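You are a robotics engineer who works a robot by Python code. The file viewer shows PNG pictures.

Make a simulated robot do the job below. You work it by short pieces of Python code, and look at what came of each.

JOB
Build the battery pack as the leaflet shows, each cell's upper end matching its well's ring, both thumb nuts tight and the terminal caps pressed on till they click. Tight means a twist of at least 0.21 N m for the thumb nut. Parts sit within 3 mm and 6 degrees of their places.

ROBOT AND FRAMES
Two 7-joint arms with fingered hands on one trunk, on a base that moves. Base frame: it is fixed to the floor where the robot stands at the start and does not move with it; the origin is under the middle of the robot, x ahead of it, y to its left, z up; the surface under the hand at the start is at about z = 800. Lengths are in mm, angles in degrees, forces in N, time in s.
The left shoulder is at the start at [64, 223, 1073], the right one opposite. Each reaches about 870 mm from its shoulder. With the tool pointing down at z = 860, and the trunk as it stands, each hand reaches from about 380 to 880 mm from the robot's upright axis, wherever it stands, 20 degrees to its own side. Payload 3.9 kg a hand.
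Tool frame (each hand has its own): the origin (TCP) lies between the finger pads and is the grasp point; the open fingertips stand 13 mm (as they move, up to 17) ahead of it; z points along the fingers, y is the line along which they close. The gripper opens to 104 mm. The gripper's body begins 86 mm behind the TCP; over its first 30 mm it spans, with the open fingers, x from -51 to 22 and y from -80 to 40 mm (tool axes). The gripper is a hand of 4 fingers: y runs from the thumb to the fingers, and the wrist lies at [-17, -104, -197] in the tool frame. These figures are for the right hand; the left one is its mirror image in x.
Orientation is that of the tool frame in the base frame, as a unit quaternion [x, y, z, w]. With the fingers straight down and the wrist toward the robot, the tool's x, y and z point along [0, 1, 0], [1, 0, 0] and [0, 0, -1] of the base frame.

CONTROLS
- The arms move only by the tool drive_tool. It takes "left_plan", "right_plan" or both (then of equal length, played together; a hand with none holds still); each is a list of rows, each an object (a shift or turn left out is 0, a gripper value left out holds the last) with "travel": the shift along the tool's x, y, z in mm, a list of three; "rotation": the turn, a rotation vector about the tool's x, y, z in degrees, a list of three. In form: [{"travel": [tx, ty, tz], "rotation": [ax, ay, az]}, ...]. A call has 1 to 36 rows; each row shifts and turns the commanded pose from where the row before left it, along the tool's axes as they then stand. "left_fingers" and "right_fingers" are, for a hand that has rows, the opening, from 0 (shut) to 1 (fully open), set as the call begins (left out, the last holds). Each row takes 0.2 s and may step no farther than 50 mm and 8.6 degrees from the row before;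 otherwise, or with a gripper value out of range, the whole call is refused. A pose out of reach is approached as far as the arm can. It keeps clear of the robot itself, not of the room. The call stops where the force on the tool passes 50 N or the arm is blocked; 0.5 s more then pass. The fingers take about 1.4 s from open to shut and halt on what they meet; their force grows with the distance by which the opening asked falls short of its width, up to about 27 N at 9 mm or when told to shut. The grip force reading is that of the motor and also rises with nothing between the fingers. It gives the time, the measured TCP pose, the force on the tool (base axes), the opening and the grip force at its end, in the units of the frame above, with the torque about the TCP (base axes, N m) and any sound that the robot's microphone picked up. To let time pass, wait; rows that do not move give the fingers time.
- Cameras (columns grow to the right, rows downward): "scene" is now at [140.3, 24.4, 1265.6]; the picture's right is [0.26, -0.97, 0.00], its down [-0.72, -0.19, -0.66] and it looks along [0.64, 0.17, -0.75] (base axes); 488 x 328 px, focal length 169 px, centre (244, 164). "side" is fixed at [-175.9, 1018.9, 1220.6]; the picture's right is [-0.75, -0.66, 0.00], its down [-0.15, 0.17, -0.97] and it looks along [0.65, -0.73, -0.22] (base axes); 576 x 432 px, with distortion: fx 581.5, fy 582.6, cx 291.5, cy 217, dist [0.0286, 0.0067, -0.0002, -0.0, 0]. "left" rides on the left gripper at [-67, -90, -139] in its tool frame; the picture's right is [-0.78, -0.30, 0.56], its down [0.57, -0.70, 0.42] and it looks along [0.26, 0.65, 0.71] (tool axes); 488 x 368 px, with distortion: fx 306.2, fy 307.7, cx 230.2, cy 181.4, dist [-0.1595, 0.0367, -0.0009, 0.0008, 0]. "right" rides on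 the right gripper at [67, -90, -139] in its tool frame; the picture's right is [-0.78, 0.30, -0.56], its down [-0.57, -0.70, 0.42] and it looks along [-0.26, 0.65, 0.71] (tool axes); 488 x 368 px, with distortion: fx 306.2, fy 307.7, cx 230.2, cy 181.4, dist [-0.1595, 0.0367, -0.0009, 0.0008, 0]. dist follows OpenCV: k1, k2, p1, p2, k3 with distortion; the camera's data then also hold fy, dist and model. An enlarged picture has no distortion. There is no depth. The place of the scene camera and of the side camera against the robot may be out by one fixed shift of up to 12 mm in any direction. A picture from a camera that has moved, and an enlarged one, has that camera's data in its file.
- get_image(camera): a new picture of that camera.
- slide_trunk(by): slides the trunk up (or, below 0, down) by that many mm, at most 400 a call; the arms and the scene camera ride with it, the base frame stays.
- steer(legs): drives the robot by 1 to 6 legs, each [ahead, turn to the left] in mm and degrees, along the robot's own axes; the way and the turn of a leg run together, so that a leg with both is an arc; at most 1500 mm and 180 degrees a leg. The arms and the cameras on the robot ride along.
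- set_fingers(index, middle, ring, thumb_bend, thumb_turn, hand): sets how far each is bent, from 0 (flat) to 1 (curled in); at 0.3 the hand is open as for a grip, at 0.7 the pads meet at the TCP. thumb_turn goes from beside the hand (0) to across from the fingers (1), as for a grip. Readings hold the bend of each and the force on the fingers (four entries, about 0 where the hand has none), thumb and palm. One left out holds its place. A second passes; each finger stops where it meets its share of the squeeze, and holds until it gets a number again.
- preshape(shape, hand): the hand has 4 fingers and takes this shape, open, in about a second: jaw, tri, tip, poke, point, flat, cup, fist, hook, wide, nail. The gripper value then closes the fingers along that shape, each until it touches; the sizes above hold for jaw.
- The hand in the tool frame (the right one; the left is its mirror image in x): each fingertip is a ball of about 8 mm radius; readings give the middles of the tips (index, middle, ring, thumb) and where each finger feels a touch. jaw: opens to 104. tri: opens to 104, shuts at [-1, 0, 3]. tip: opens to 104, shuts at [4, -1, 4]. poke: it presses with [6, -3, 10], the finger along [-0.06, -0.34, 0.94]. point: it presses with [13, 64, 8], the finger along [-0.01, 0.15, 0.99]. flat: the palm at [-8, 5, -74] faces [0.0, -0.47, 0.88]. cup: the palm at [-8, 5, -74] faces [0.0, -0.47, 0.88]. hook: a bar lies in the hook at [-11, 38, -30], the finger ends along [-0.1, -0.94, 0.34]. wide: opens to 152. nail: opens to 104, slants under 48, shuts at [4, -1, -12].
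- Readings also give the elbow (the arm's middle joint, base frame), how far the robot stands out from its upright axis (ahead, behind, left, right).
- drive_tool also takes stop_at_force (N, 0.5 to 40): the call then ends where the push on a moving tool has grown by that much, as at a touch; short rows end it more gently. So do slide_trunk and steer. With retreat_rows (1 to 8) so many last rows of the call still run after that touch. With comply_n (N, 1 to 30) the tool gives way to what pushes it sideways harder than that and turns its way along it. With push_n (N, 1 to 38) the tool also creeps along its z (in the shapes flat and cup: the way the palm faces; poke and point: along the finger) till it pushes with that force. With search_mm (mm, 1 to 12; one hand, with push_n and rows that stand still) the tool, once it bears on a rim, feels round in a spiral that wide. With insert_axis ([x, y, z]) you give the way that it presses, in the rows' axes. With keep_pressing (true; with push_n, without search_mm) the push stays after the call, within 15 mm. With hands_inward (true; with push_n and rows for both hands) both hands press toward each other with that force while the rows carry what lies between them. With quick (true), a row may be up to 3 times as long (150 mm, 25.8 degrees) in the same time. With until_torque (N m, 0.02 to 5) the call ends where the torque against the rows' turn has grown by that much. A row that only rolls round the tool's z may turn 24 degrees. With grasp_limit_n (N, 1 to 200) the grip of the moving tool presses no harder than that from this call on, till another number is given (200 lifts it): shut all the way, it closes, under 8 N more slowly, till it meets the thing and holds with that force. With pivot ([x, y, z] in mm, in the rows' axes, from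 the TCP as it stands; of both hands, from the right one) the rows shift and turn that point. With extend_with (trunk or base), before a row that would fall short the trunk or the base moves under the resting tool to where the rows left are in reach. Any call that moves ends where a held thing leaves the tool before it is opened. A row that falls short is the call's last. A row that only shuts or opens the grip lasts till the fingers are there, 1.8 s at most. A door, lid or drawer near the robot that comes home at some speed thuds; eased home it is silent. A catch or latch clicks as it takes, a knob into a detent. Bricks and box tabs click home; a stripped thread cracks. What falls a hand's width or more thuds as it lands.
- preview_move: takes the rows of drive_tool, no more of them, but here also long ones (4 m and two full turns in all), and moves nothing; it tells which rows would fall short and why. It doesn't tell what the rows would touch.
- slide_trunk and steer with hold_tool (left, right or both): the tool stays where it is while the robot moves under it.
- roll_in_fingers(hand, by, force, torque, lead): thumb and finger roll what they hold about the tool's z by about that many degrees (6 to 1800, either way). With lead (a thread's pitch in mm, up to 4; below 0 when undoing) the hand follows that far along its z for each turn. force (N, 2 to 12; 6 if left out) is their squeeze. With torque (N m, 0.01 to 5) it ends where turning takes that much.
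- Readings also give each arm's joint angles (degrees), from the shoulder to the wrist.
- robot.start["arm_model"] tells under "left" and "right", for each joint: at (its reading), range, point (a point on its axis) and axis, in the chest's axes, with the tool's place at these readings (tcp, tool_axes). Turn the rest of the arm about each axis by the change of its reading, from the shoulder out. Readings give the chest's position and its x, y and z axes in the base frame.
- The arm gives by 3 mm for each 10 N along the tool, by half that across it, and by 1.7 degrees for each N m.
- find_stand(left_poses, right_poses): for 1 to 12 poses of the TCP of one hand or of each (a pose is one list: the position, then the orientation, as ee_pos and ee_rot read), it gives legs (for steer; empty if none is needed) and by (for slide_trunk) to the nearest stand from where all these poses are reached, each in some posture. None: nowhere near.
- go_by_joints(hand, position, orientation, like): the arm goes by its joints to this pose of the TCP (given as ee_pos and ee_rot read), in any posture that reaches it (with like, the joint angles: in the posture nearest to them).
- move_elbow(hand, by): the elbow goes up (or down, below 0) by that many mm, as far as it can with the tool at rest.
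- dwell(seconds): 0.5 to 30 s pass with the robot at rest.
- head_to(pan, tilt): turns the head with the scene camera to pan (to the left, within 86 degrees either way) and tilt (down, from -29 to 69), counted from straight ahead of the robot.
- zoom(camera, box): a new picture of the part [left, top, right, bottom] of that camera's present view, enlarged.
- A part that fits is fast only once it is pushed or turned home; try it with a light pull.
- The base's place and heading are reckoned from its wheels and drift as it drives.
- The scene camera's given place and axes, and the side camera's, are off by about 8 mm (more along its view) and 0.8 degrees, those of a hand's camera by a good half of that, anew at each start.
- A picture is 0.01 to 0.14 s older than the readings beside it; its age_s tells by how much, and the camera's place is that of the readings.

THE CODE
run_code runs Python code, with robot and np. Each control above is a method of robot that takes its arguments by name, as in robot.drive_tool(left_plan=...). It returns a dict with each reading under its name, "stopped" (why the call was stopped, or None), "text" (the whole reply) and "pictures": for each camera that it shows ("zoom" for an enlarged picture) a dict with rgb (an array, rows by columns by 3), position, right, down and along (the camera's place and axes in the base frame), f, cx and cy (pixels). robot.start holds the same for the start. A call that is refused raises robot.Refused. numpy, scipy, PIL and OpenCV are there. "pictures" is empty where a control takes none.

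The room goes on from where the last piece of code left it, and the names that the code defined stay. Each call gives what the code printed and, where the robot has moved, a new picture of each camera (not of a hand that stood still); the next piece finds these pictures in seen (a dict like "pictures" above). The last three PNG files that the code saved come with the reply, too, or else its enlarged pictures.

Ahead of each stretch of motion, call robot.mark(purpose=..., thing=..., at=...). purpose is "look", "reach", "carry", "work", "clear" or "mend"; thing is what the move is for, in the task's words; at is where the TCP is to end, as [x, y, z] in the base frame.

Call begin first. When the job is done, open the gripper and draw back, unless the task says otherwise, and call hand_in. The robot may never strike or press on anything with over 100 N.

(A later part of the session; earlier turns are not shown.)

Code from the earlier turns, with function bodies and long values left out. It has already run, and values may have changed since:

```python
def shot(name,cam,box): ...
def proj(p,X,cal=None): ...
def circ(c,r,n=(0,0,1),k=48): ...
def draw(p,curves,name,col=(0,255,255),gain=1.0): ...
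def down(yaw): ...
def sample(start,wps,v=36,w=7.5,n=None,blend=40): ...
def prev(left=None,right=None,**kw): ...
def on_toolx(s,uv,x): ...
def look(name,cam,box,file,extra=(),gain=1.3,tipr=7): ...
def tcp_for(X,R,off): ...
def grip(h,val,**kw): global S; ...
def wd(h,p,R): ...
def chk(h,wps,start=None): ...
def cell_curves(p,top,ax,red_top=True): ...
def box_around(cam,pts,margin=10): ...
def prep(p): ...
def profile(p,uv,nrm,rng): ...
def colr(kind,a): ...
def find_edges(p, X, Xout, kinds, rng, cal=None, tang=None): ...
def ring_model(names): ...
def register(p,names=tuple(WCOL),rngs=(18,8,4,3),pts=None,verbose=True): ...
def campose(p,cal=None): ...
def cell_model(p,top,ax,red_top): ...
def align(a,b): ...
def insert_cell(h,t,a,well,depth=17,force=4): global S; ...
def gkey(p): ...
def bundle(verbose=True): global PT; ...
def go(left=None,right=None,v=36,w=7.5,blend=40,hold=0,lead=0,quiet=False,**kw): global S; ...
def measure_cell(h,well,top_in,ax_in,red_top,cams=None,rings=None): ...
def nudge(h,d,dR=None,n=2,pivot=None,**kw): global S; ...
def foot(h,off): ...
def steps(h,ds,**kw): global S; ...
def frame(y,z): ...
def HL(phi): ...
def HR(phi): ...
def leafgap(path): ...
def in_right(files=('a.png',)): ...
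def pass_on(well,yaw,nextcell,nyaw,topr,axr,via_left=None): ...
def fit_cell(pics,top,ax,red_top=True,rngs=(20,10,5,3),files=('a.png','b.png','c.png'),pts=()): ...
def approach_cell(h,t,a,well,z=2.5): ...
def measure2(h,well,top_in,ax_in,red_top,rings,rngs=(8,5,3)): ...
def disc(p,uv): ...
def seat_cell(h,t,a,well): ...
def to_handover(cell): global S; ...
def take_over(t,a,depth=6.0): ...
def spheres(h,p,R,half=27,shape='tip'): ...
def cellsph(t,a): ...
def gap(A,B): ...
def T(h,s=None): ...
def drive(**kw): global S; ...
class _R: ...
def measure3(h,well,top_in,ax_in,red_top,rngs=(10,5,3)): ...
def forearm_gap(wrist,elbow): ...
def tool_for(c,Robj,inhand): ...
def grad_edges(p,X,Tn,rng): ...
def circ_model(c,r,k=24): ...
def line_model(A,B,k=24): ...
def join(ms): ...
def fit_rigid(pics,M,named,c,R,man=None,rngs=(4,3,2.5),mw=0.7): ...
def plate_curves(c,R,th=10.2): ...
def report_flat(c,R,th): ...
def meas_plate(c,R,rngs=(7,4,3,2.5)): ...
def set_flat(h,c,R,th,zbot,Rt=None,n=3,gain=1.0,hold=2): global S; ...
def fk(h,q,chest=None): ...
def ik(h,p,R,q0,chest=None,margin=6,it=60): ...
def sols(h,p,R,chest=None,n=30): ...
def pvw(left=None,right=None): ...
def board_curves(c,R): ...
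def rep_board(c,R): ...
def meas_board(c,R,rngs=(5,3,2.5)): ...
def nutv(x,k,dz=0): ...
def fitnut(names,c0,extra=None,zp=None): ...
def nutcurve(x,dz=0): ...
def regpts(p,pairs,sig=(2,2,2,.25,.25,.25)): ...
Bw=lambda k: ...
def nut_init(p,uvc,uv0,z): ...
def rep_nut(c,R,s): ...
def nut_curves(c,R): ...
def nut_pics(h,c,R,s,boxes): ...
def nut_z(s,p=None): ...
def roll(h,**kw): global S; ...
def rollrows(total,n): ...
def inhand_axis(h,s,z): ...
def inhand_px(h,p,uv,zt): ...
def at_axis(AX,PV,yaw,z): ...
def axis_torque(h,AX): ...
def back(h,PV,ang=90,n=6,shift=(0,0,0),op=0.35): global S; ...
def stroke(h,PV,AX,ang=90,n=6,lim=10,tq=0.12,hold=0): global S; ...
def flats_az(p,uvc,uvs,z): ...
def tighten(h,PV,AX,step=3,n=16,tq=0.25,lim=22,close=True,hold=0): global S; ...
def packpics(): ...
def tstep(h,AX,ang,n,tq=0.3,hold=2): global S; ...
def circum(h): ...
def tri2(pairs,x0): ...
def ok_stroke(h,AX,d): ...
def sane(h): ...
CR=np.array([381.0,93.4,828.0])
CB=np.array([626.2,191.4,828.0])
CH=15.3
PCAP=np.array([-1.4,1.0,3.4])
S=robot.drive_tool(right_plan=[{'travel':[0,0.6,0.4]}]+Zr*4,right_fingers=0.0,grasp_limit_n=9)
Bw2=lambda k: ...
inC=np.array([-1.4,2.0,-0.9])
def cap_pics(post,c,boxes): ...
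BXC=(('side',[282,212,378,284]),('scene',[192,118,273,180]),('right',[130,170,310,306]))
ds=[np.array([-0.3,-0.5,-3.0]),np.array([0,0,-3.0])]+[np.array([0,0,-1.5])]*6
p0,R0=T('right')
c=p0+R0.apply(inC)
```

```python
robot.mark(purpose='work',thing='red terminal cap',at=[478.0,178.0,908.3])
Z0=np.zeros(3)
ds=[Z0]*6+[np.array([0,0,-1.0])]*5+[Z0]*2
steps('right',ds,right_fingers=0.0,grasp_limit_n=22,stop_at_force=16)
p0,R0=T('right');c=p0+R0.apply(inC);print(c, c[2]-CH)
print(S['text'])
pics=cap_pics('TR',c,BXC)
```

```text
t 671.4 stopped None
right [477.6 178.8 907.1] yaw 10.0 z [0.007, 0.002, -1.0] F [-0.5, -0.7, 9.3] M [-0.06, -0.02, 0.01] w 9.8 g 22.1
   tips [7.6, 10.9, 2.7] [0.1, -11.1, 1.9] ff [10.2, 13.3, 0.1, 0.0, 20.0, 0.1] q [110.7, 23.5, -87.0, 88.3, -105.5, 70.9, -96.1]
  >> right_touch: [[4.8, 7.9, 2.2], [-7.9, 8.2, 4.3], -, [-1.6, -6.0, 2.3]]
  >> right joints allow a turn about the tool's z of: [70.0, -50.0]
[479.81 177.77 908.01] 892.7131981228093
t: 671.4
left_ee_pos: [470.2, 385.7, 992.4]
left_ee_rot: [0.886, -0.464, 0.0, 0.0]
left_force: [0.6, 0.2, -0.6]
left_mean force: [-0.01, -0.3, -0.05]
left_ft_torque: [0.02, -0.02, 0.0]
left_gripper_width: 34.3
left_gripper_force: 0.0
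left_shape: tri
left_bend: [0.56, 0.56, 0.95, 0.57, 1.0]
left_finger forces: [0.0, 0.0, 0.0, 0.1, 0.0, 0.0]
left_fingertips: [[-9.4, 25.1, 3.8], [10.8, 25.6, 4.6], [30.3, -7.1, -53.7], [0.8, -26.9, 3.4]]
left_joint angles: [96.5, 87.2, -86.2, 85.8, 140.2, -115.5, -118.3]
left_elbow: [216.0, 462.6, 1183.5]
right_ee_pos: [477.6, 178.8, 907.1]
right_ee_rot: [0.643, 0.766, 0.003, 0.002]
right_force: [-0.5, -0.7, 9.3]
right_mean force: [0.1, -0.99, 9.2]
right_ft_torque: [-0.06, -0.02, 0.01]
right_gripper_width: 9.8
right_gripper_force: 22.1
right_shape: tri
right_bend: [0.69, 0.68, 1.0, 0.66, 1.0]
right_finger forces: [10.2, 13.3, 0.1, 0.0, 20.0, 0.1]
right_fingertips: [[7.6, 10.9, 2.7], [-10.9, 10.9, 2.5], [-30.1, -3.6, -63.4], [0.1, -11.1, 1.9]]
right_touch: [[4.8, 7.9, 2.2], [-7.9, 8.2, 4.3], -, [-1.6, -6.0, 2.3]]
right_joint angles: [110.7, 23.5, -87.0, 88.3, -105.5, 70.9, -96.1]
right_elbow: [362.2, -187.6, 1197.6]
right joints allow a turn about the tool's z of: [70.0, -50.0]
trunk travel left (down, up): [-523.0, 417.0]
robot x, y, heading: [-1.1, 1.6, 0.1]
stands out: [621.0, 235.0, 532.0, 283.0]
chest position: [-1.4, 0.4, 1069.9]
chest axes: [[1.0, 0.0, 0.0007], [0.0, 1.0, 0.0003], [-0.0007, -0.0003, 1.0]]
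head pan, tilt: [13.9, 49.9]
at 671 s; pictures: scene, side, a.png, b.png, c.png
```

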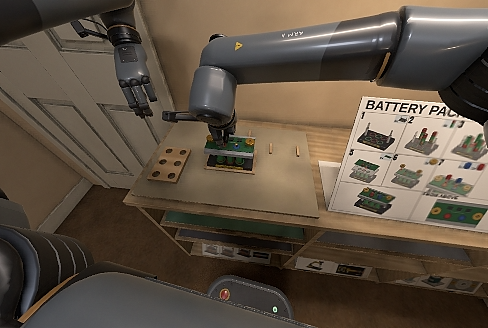

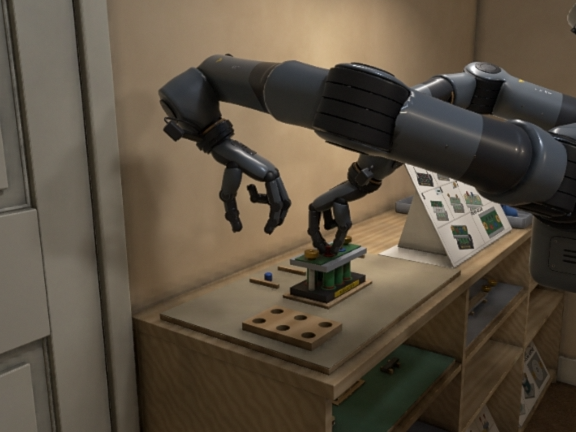

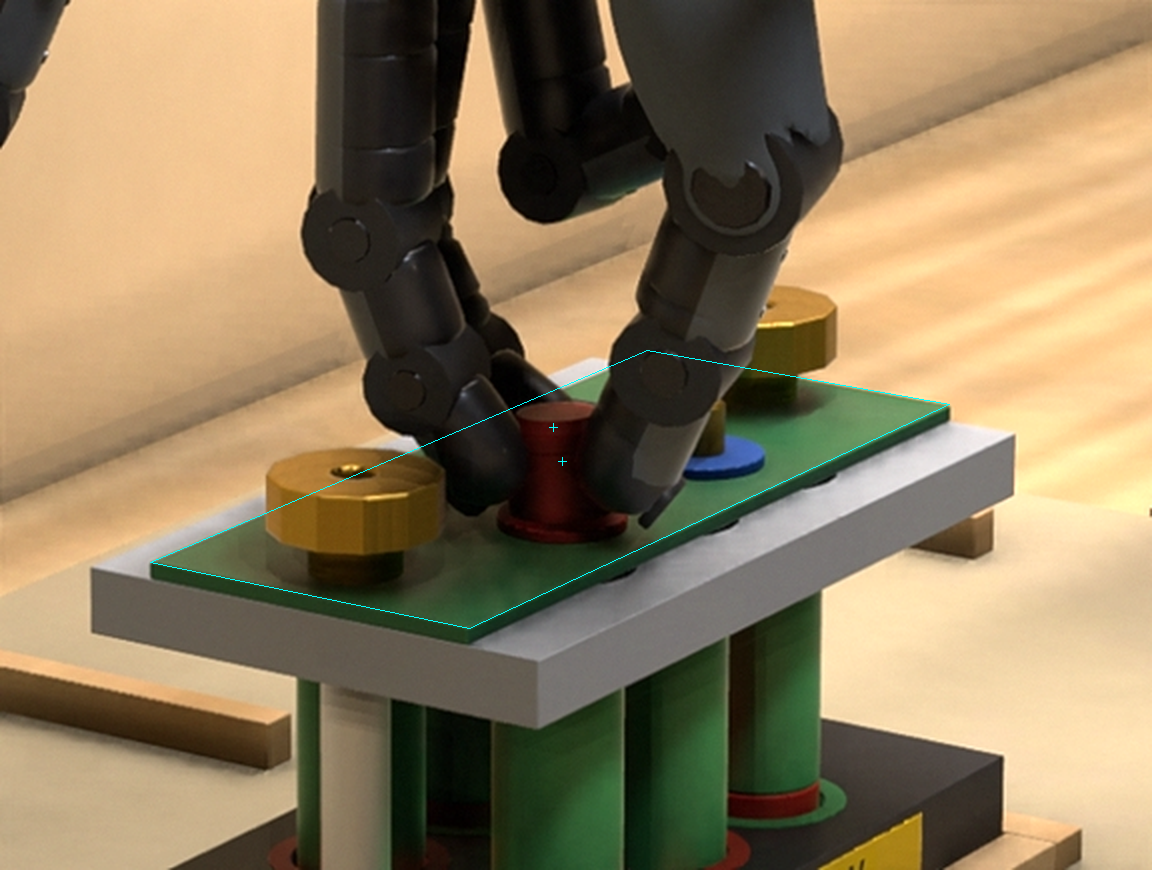

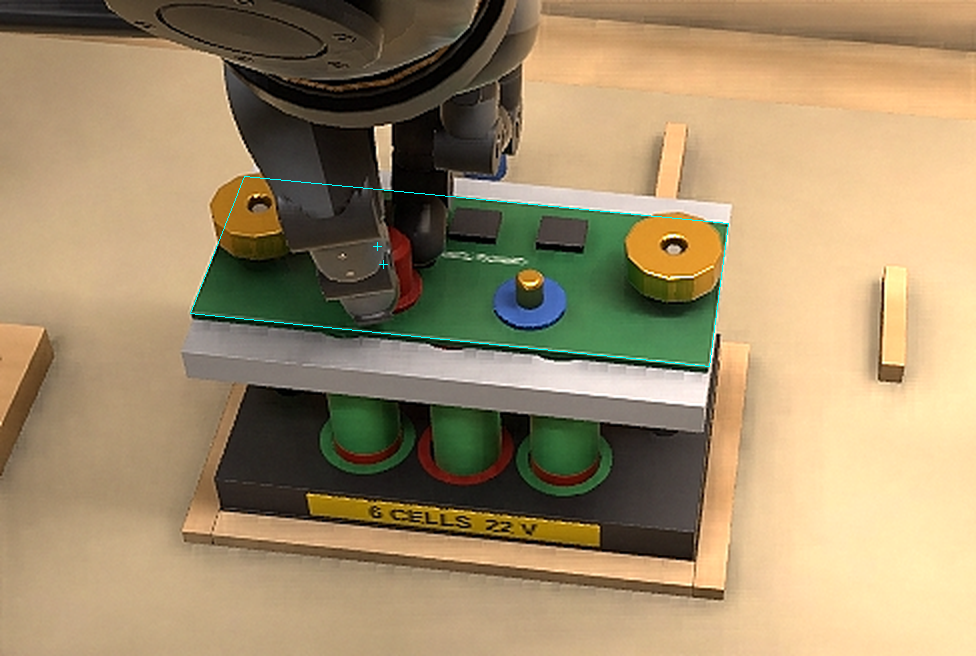

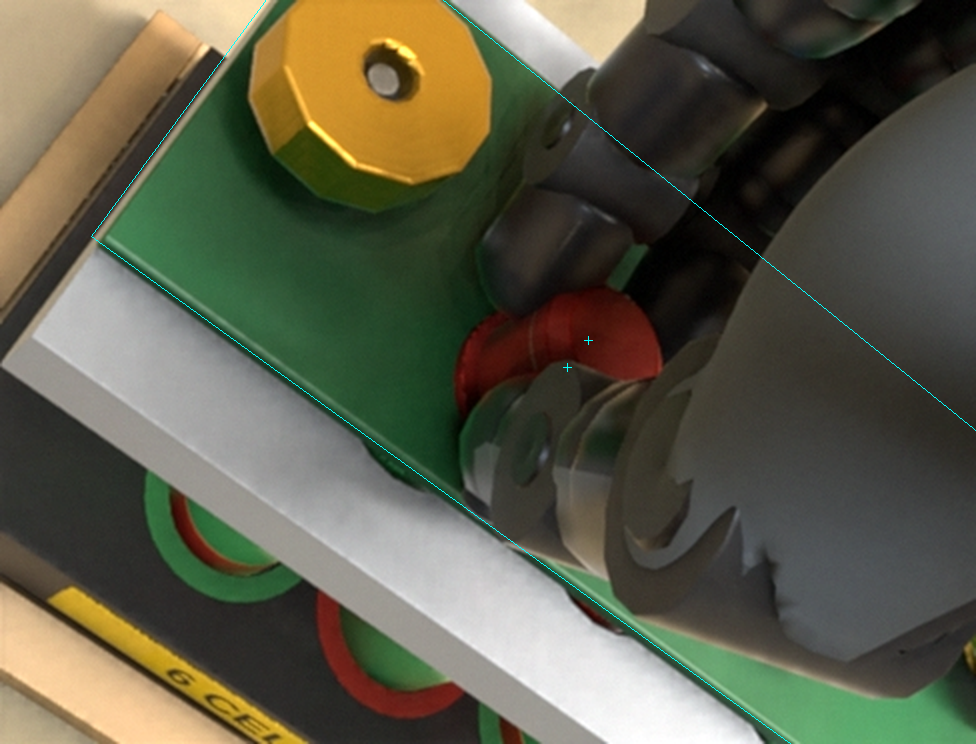

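```python
ds=[Z0]*2+[np.array([0,0,-0.8])]*4+[Z0]*2
steps('right',ds,right_fingers=0.0,grasp_limit_n=27,stop_at_force=14)
p0,R0=T('right');c=p0+R0.apply(inC);print(c, c[2]-CH, S['right_mean force'])
pics=cap_pics('TR',c,BXC)
```

```text
t 673.2 stopped None
right [477.5 178.5 905.4] yaw 9.8 z [0.01, 0.002, -1.0] F [1.7, -2.2, 11.9] M [-0.04, -0.15, 0.0] w 8.7 g 26.7
   tips [7.6, 10.9, 2.7] [0.1, -11.1, 1.9] ff [12.7, 19.4, 0.1, 0.1, 25.6, 0.0] q [110.8, 23.3, -87.1, 88.5, -105.9, 70.9, -95.6]
  >> right_touch: [[4.0, 7.6, 1.7], [-7.3, 8.2, 6.4], -, [0.1, -5.6, 2.1]]
  >> right joints allow a turn about the tool's z of: [70.0, -50.0]
  >> heard: snap
[479.7  177.46 906.32] 891.0191364679106 [1.23, -2.48, 10.87]
at 673 s; pictures: scene, side, a.png, b.png, c.png
```

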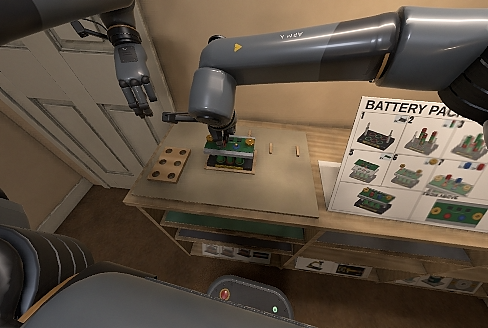

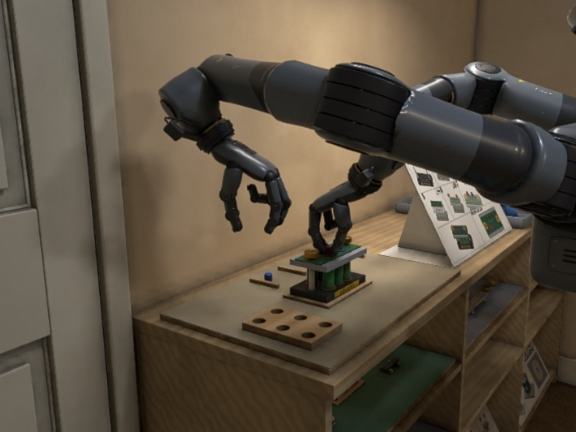

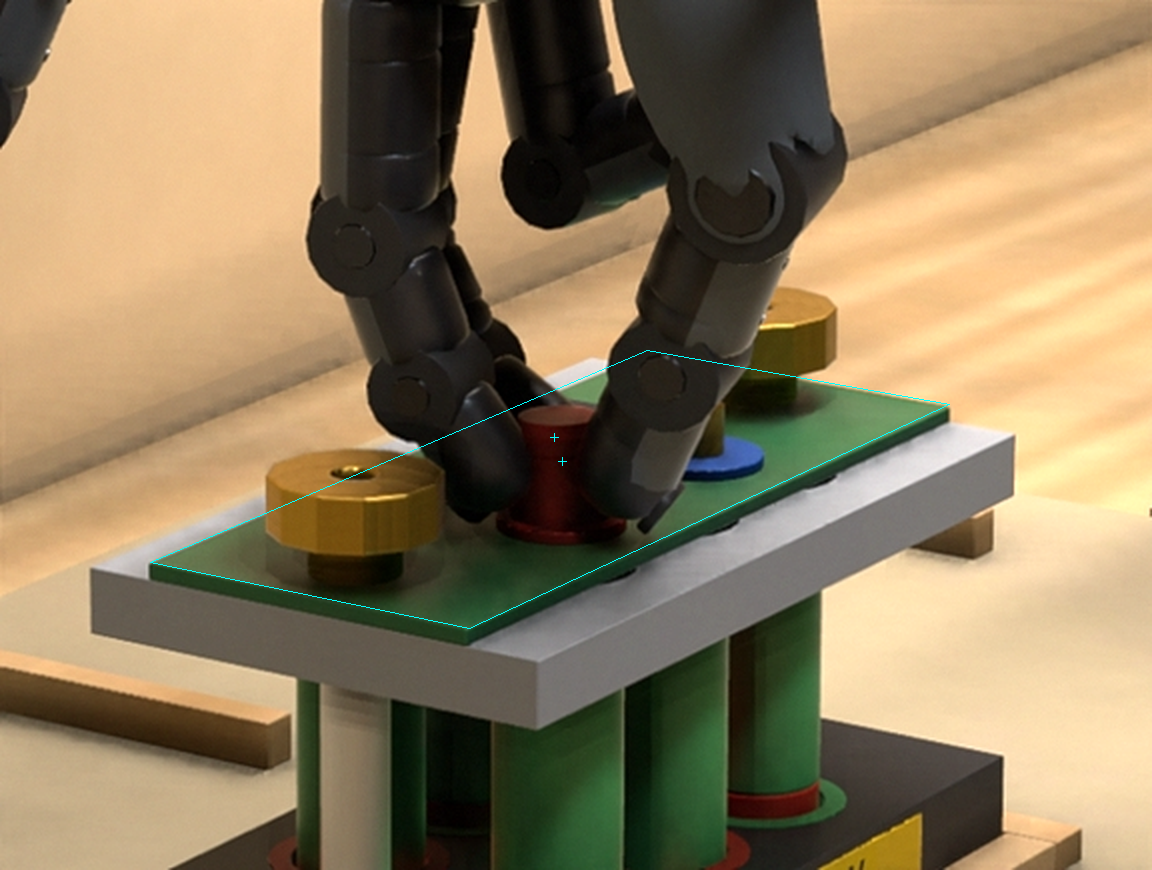

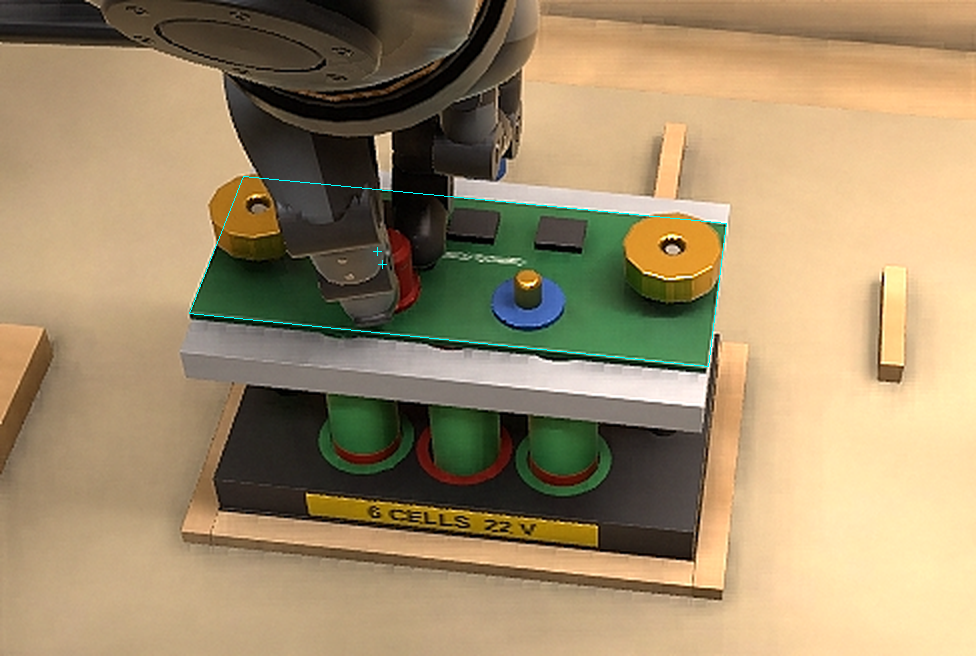

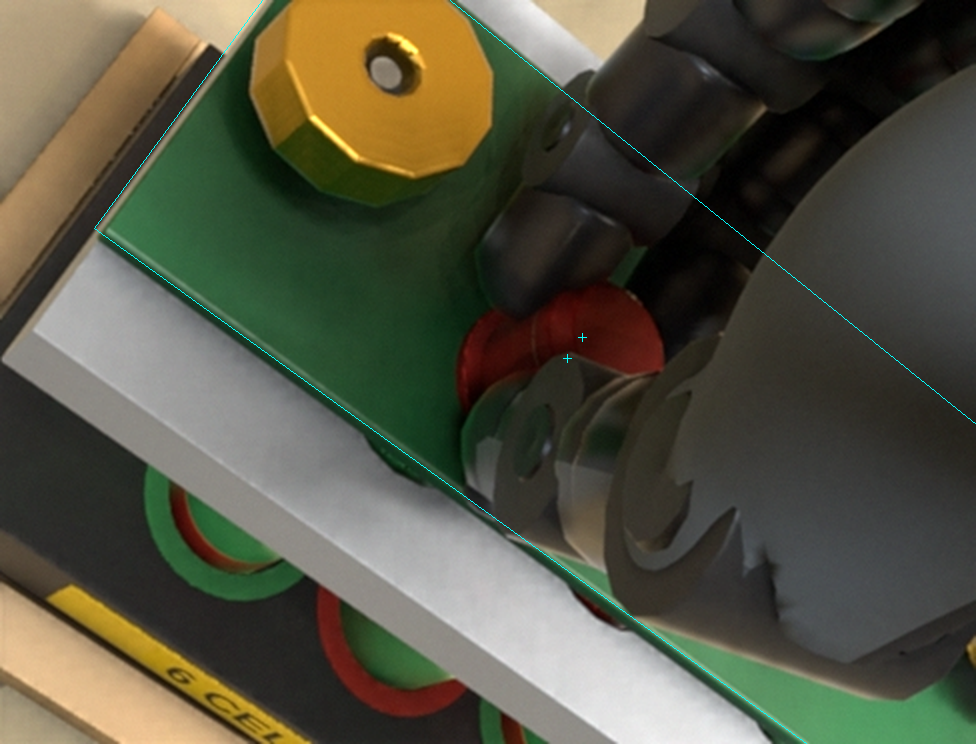

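```python
robot.mark(purpose='work',thing='red terminal cap',at=[477.5,178.3,908.3])
ds=[np.array([0,0,2.0])]*2+[np.array([0,0,1.2])]*3+[Z0]*3
steps('right',ds,right_fingers=0.0,grasp_limit_n=6)
p0,R0=T('right');c=p0+R0.apply(inC);print(c, c[2]-CH, S['right_mean force'])
pics=cap_pics('TR',c,BXC)
```

```text
t 674.9 stopped None
right [476.7 177.7 907.3] yaw 10.0 z [-0.0, 0.003, -1.0] F [2.1, 0.0, 1.8] M [-0.01, -0.05, 0.0] w 9.8 g 5.7
   tips [8.2, 11.7, 3.9] [0.2, -13.1, 2.7] ff [3.7, 5.1, 0.0, 0.0, 3.8, 0.0] q [110.8, 23.7, -86.9, 88.5, -105.2, 71.0, -96.2]
  >> right_touch: [[3.1, 8.1, 3.6], [-7.2, 8.3, 3.6], -, [0.5, -6.4, 2.7]]
  >> right joints allow a turn about the tool's z of: [70.0, -50.0]
[478.91 176.67 908.2 ] 892.8965439154096 [2.03, 0.33, 1.69]
at 675 s; pictures: scene, side, a.png, b.png, c.png
```

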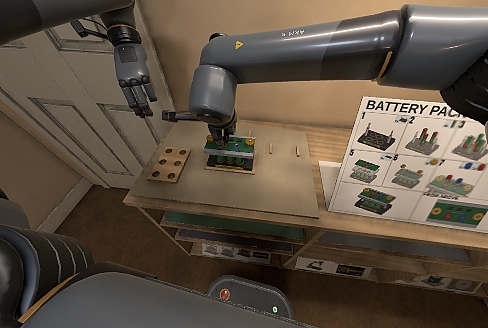

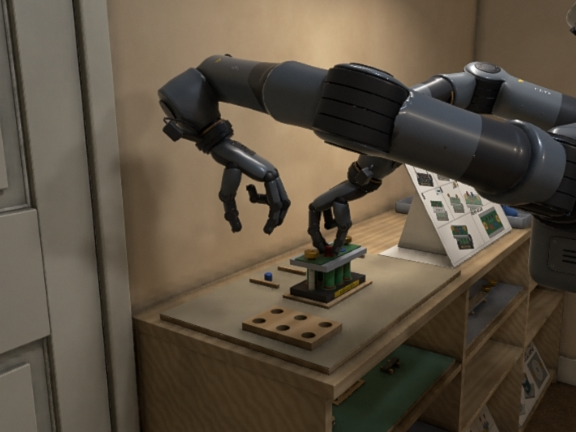

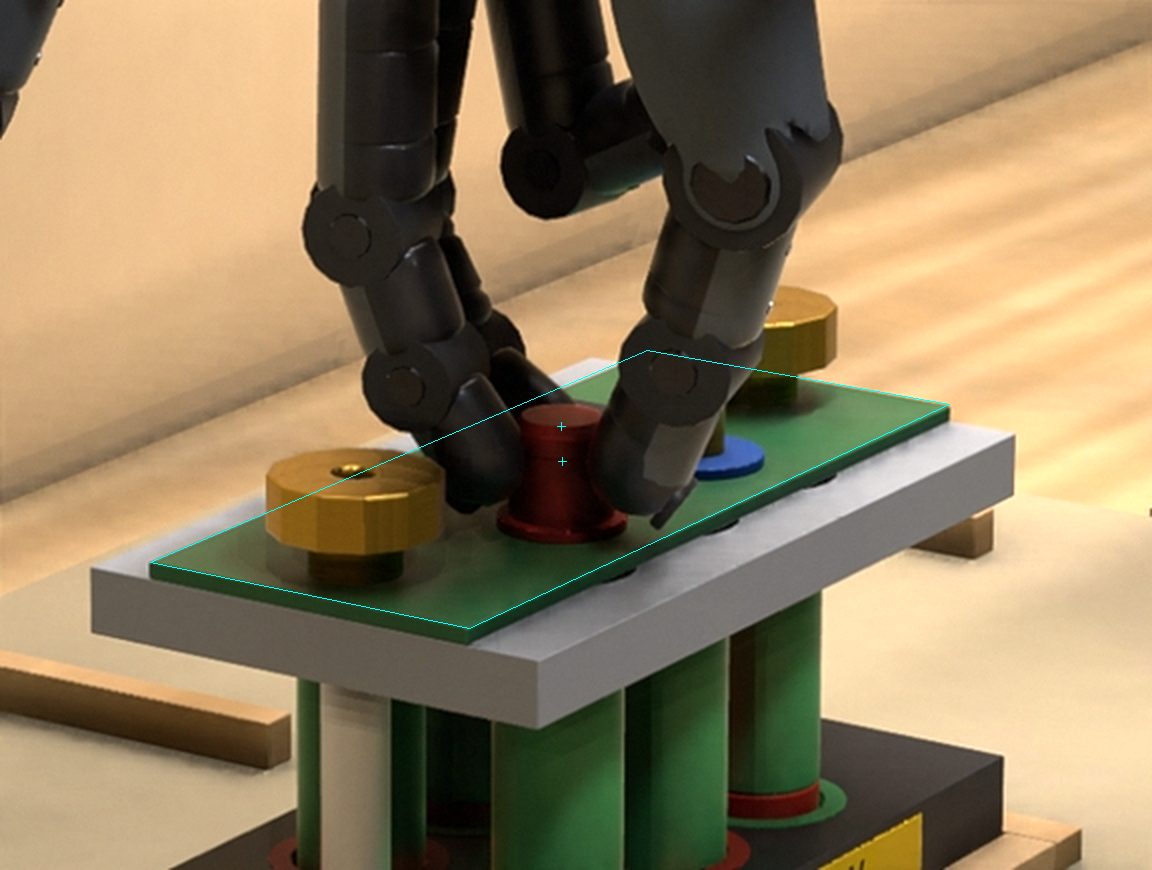

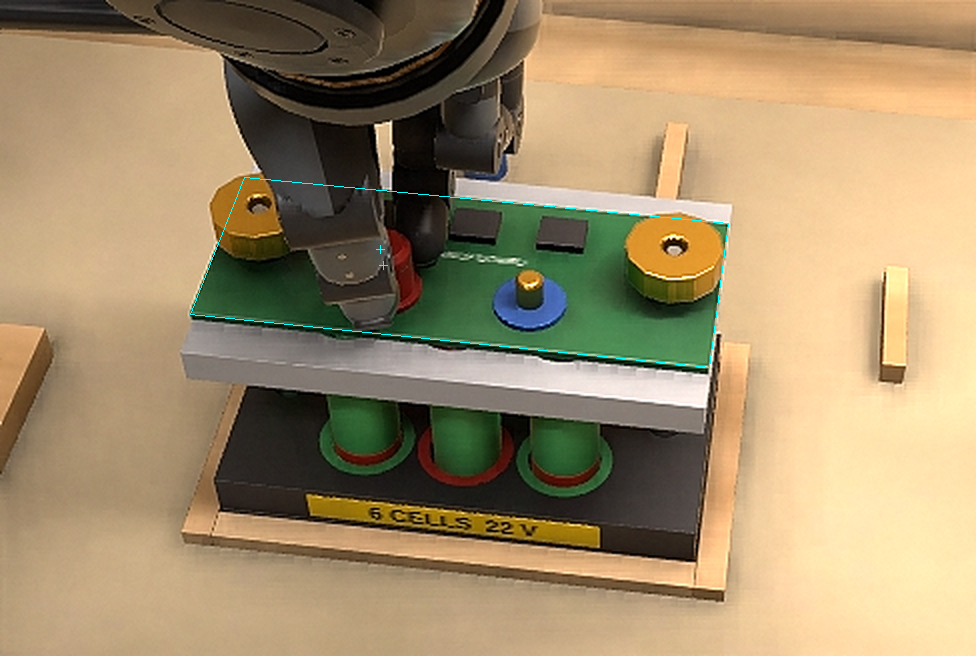

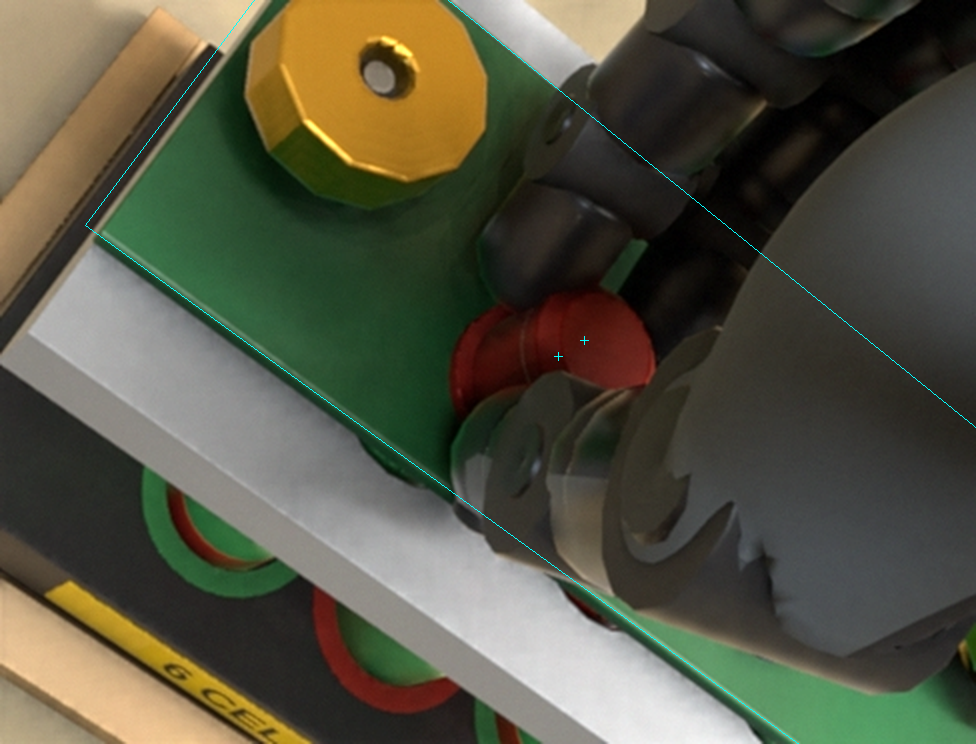

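```python
ds=[np.array([0.6,0.1,1.2]),np.array([0.2,0,1.2])]+[Z0]*3
steps('right',ds)
p0,R0=T('right');c=p0+R0.apply(inC);print(c, c[2]-CH, S['right_mean force'])
pics=cap_pics('TR',c,BXC[:1])
```

```text
t 676.0 stopped None
right [478.7 178.1 908.6] yaw 10.0 z [0.001, 0.002, -1.0] F [-0.2, -1.1, -2.2] M [-0.01, 0.0, -0.01] w 8.9 g 5.4
   tips [8.2, 11.7, 3.9] [0.2, -13.1, 2.7] ff [2.7, 4.5, 0.0, 0.1, 3.8, 0.0] q [110.9, 23.7, -86.8, 88.4, -105.0, 71.1, -96.4]
  >> right_touch: [[3.5, 7.9, 3.7], [-7.1, 7.7, 4.5], -, [0.2, -6.6, 2.8]]
  >> right joints allow a turn about the tool's z of: [70.0, -50.0]
[480.91 177.07 909.5 ] 894.2012615401228 [0.76, -0.38, -2.39]
at 676 s; pictures: scene, side, a.png
```

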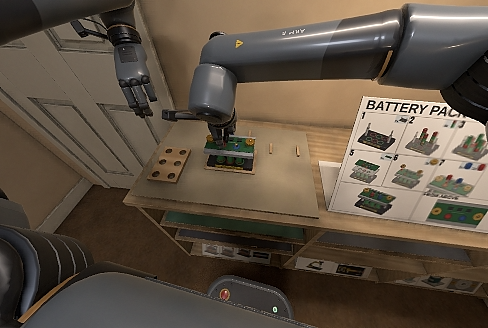

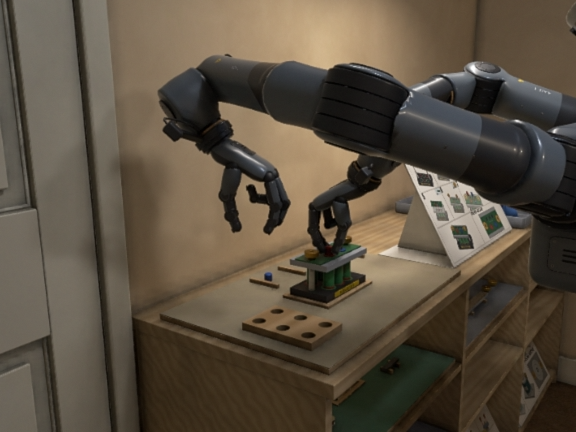

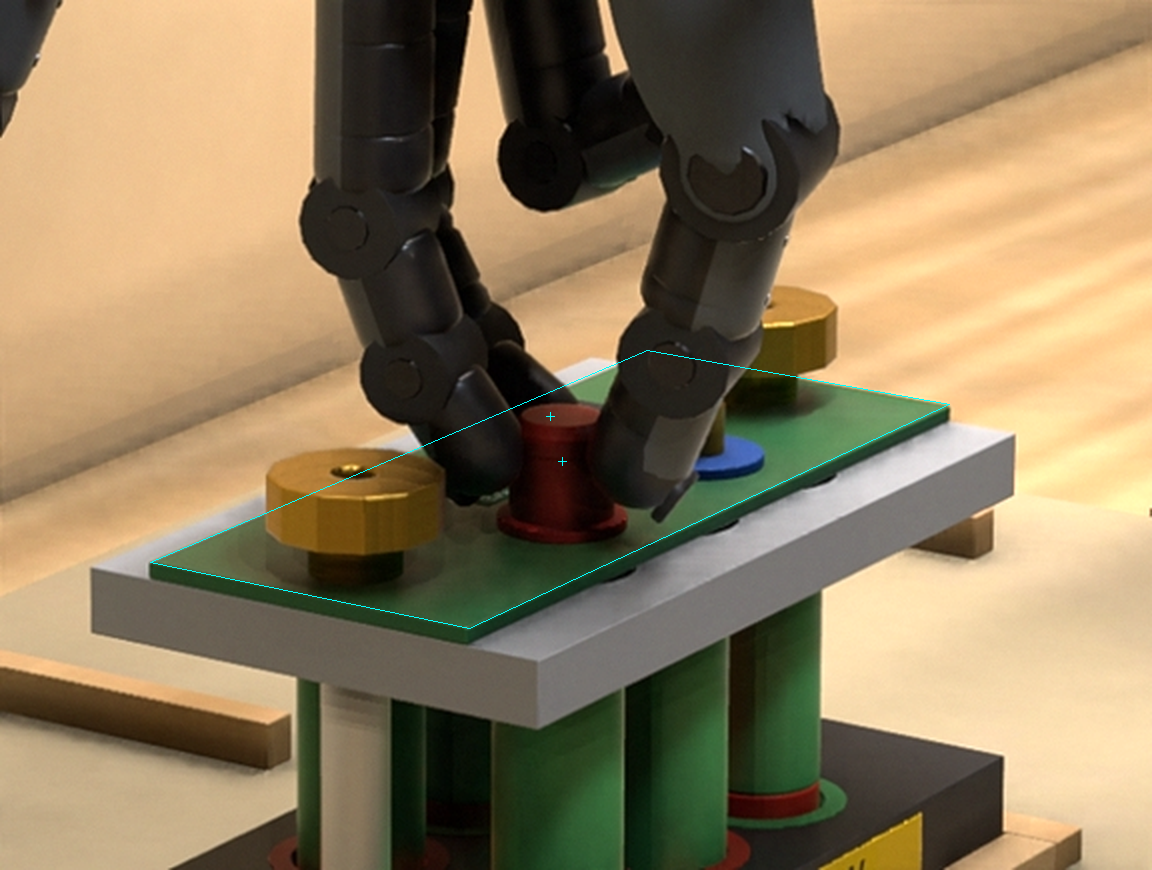

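```python
print(CB, CR)
pb=shot('cb_side','side',[240,255,300,300])
draw(pb,[CB,CB-[0,0,CH],circ(CB,8.5) if True else CB],'a.png',gain=1.5)
print(proj(pb,CB))
```

```text
[626.2 191.4 828. ] [381.   93.4 828. ]
[541.58 353.89]
at 676 s; pictures: a.png
```

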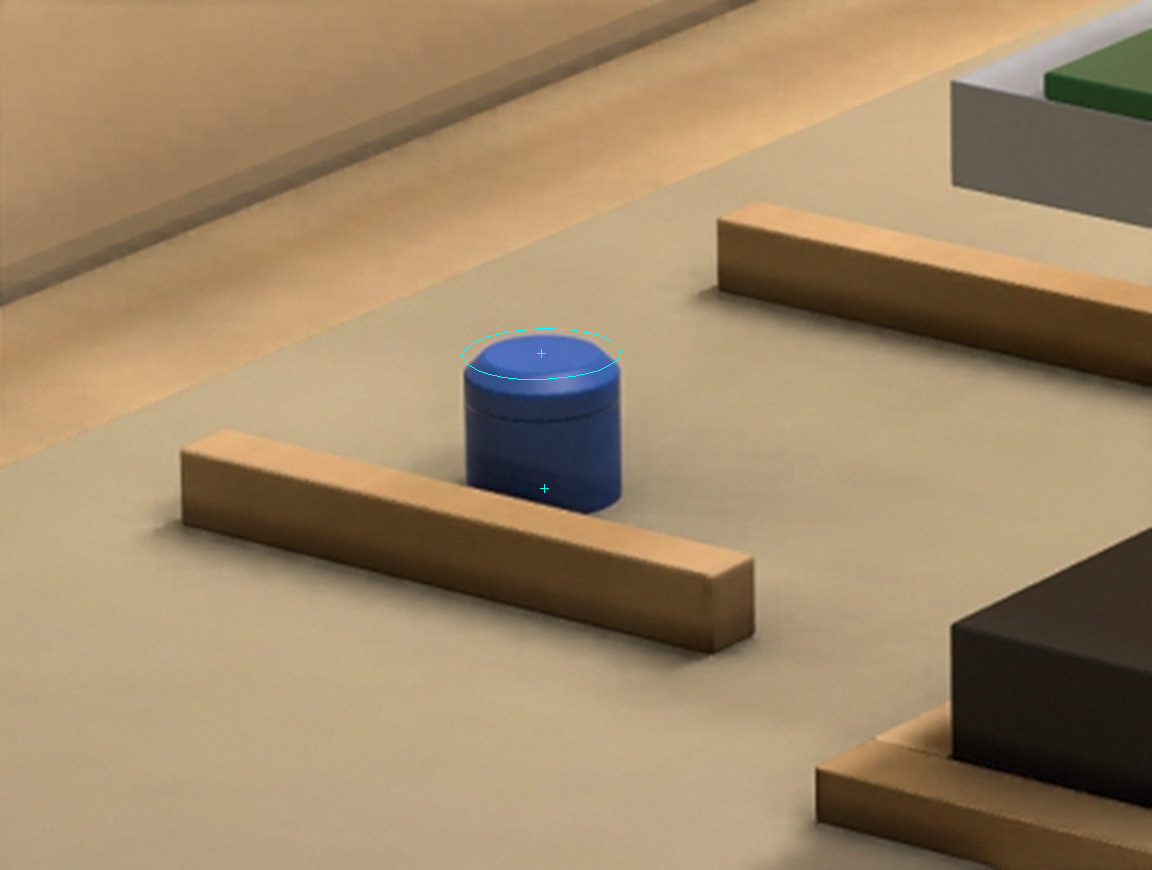

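```python
RC=down(8)
pC=tcp_for(CB-[0,0,4.6],RC,PCAP);print(pC)
p0,R0=T('right')
W=[(p0+[0,0,38],R0),(np.array([pC[0]-6,pC[1]-1,950.]),RC),(pC+[0,0,22],RC)]
path=sample((p0,R0),W,v=30,blend=40)
# pack as point cloud
def packpts():
    P=[]
    c=[PT[k][:2] for k in('Hfl','Hfr','Hnr','Hnl')]
    for a in np.linspace(0,1,16):
        for b in np.linspace(0,1,10):
            xy=(1-b)*((1-a)*c[0]+a*c[1])+b*((1-a)*c[3]+a*c[2]);P.append([*xy,892,0])
    P+=[[488.5,216.4,900,16],[500.3,96.8,900,16]]
    return np.array(P)
PK=packpts()
for p,R in path+[(pC,RC)]:
    sp=spheres('right',p,R,half=21,shape='tri')
    print(p.round(0),round(gap(sp,PK),1),round(gap(sp,spheres('left',*T('left'),shape='tri')),1))
prev(right=W+[(pC,RC)])
```

```text
[625.01 192.65 826.8 ]
[479. 178. 916.] 5.8 95.5
[482. 178. 936.] 19.1 94.6
[507. 181. 947.] 34.9 79.0
[535. 184. 948.] 39.1 65.9
[564. 186. 949.] 46.5 58.1
[592. 189. 948.] 56.8 56.4
[615. 191. 933.] 63.3 60.1
[622. 192. 906.] 56.2 66.8
[623. 192. 877.] 47.5 68.4
[625. 193. 856.] 41.6 72.8
[625. 193. 849.] 39.1 75.0
[625. 193. 827.] 27.3 83.9
every row is in reach
right fingertips at the last pose, as now bent (base frame): [[635.0, 202.0, 824.0], [637.0, 183.0, 824.0], [624.0, 162.0, 892.0], [611.0, 190.0, 825.0]]
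at 676 s; pictures: scene, side
```

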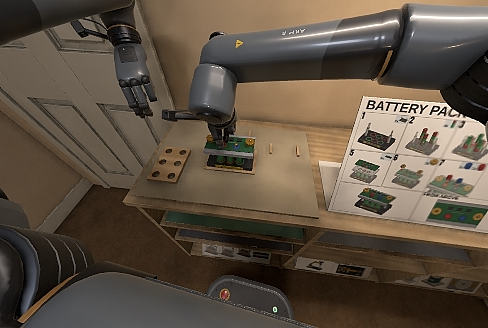

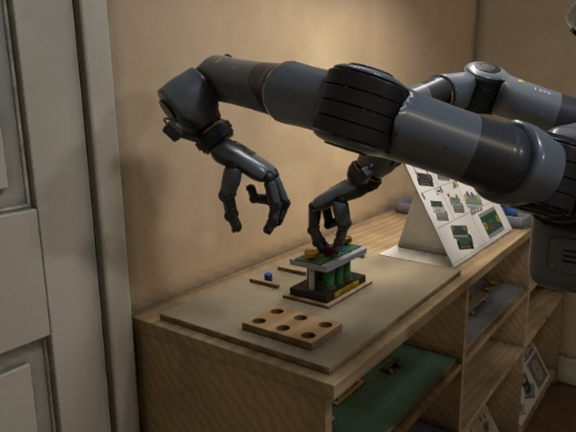

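```python
robot.mark(purpose='clear',thing='red terminal cap',at=[478.7,178.1,911.0])
steps('right',[Z0,Z0,np.array([0,0,1.0])],right_fingers=0.25)
if S['right_gripper_width']>20 and abs(S['right_force'][2])<2:
    robot.mark(purpose='reach',thing='blue terminal cap',at=[float(x) for x in pC])
    p0,R0=T('right')
    W=[(np.array([p0[0],p0[1],946.]),R0),(np.array([pC[0]-6,pC[1]-1,950.]),RC),(pC+[0,0,22],RC)]
    go(right=W,v=32,blend=40)
    ps=look('cb1','side',[232,236,312,296],'a.png',extra=[CB,circ(CB,8.5)],gain=1.5)
    ph=look('cb2','right',[130,170,310,306],'b.png',extra=[CB,circ(CB,8.5),circ(CB-[0,0,CH],8.5)],gain=1.5)
    pc=look('cb3','scene',[205,108,265,154],'c.png',extra=[CB,circ(CB,8.5)],gain=1.5)
```

```text
t 677.9 stopped None
right [477.6 177.  911.7] yaw 10.0 z [-0.0, 0.003, -1.0] F [-0.2, -1.0, -0.5] M [0.01, -0.02, 0.0] w 24.5 g 0.0
   tips [8.6, 20.9, 3.2] [-0.6, -22.0, 2.9] ff [0.0, 0.0, 0.0, 0.0, 0.0, 0.0] q [110.9, 23.7, -86.6, 88.3, -104.9, 71.2, -96.6]
  >> right joints allow a turn about the tool's z of: [70.0, -50.0]
t 680.3 stopped None
right [624.8 192.7 848.3] yaw 8.0 z [-0.001, -0.004, -1.0] F [-0.7, -0.3, -0.1] M [-0.01, -0.03, 0.0] w 25.1 g 0.1
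   tips [8.6, 20.9, 3.2] [-0.6, -22.0, 2.9] ff [0.0, 0.0, 0.0, 0.0, 0.0, 0.0] q [100.5, 8.9, -89.6, 49.7, -104.6, 60.1, -118.6]
  >> right joints allow a turn about the tool's z of: [30.0, -30.0]
   err right [-0.21  0.05 -0.5 ] [-0.25  0.06 -0.05]
cb1 {'Bfl': (638, 519), 'BhL': (853, 532), 'Bnl': (954, 600), 'Cfl': (374, 765), 'Cfr': (636, 645), 'Cml': (722, 853), 'Cmr': (979, 727), 'Hfl': (831, 745), 'SLs': (1147, 445), 'SLt': (1147, 238), 'Tb': (950, 383), 'Tr': (1120, 318), 'Wfl': (1152, 684), 'capB': (522, 542), 'Tfl': (1151, 290)}
cb2 {'Bfl': (644, 510), 'capB': (503, 389)}
cb3 {'Bfl': (545, 349), 'BhL': (573, 426), 'Bnl': (498, 496), 'Hfl': (171, 535), 'Hfr': (765, 592), 'SLs': (161, 523), 'SLt': (144, 428), 'SRs': (697, 575), 'SRt': (703, 480), 'Tb': (728, 384), 'Tr': (886, 405), 'Wfl': (325, 616), 'Wfm': (451, 629), 'Wfr': (580, 642), 'capB': (447, 328), 'G1': (435, 372), 'Tfl': (302, 443), 'Tnm': (412, 575), 'TR': (311, 500), 'TB': (509, 519)}
at 680 s; pictures: scene, right, side, a.png, b.png, c.png
```

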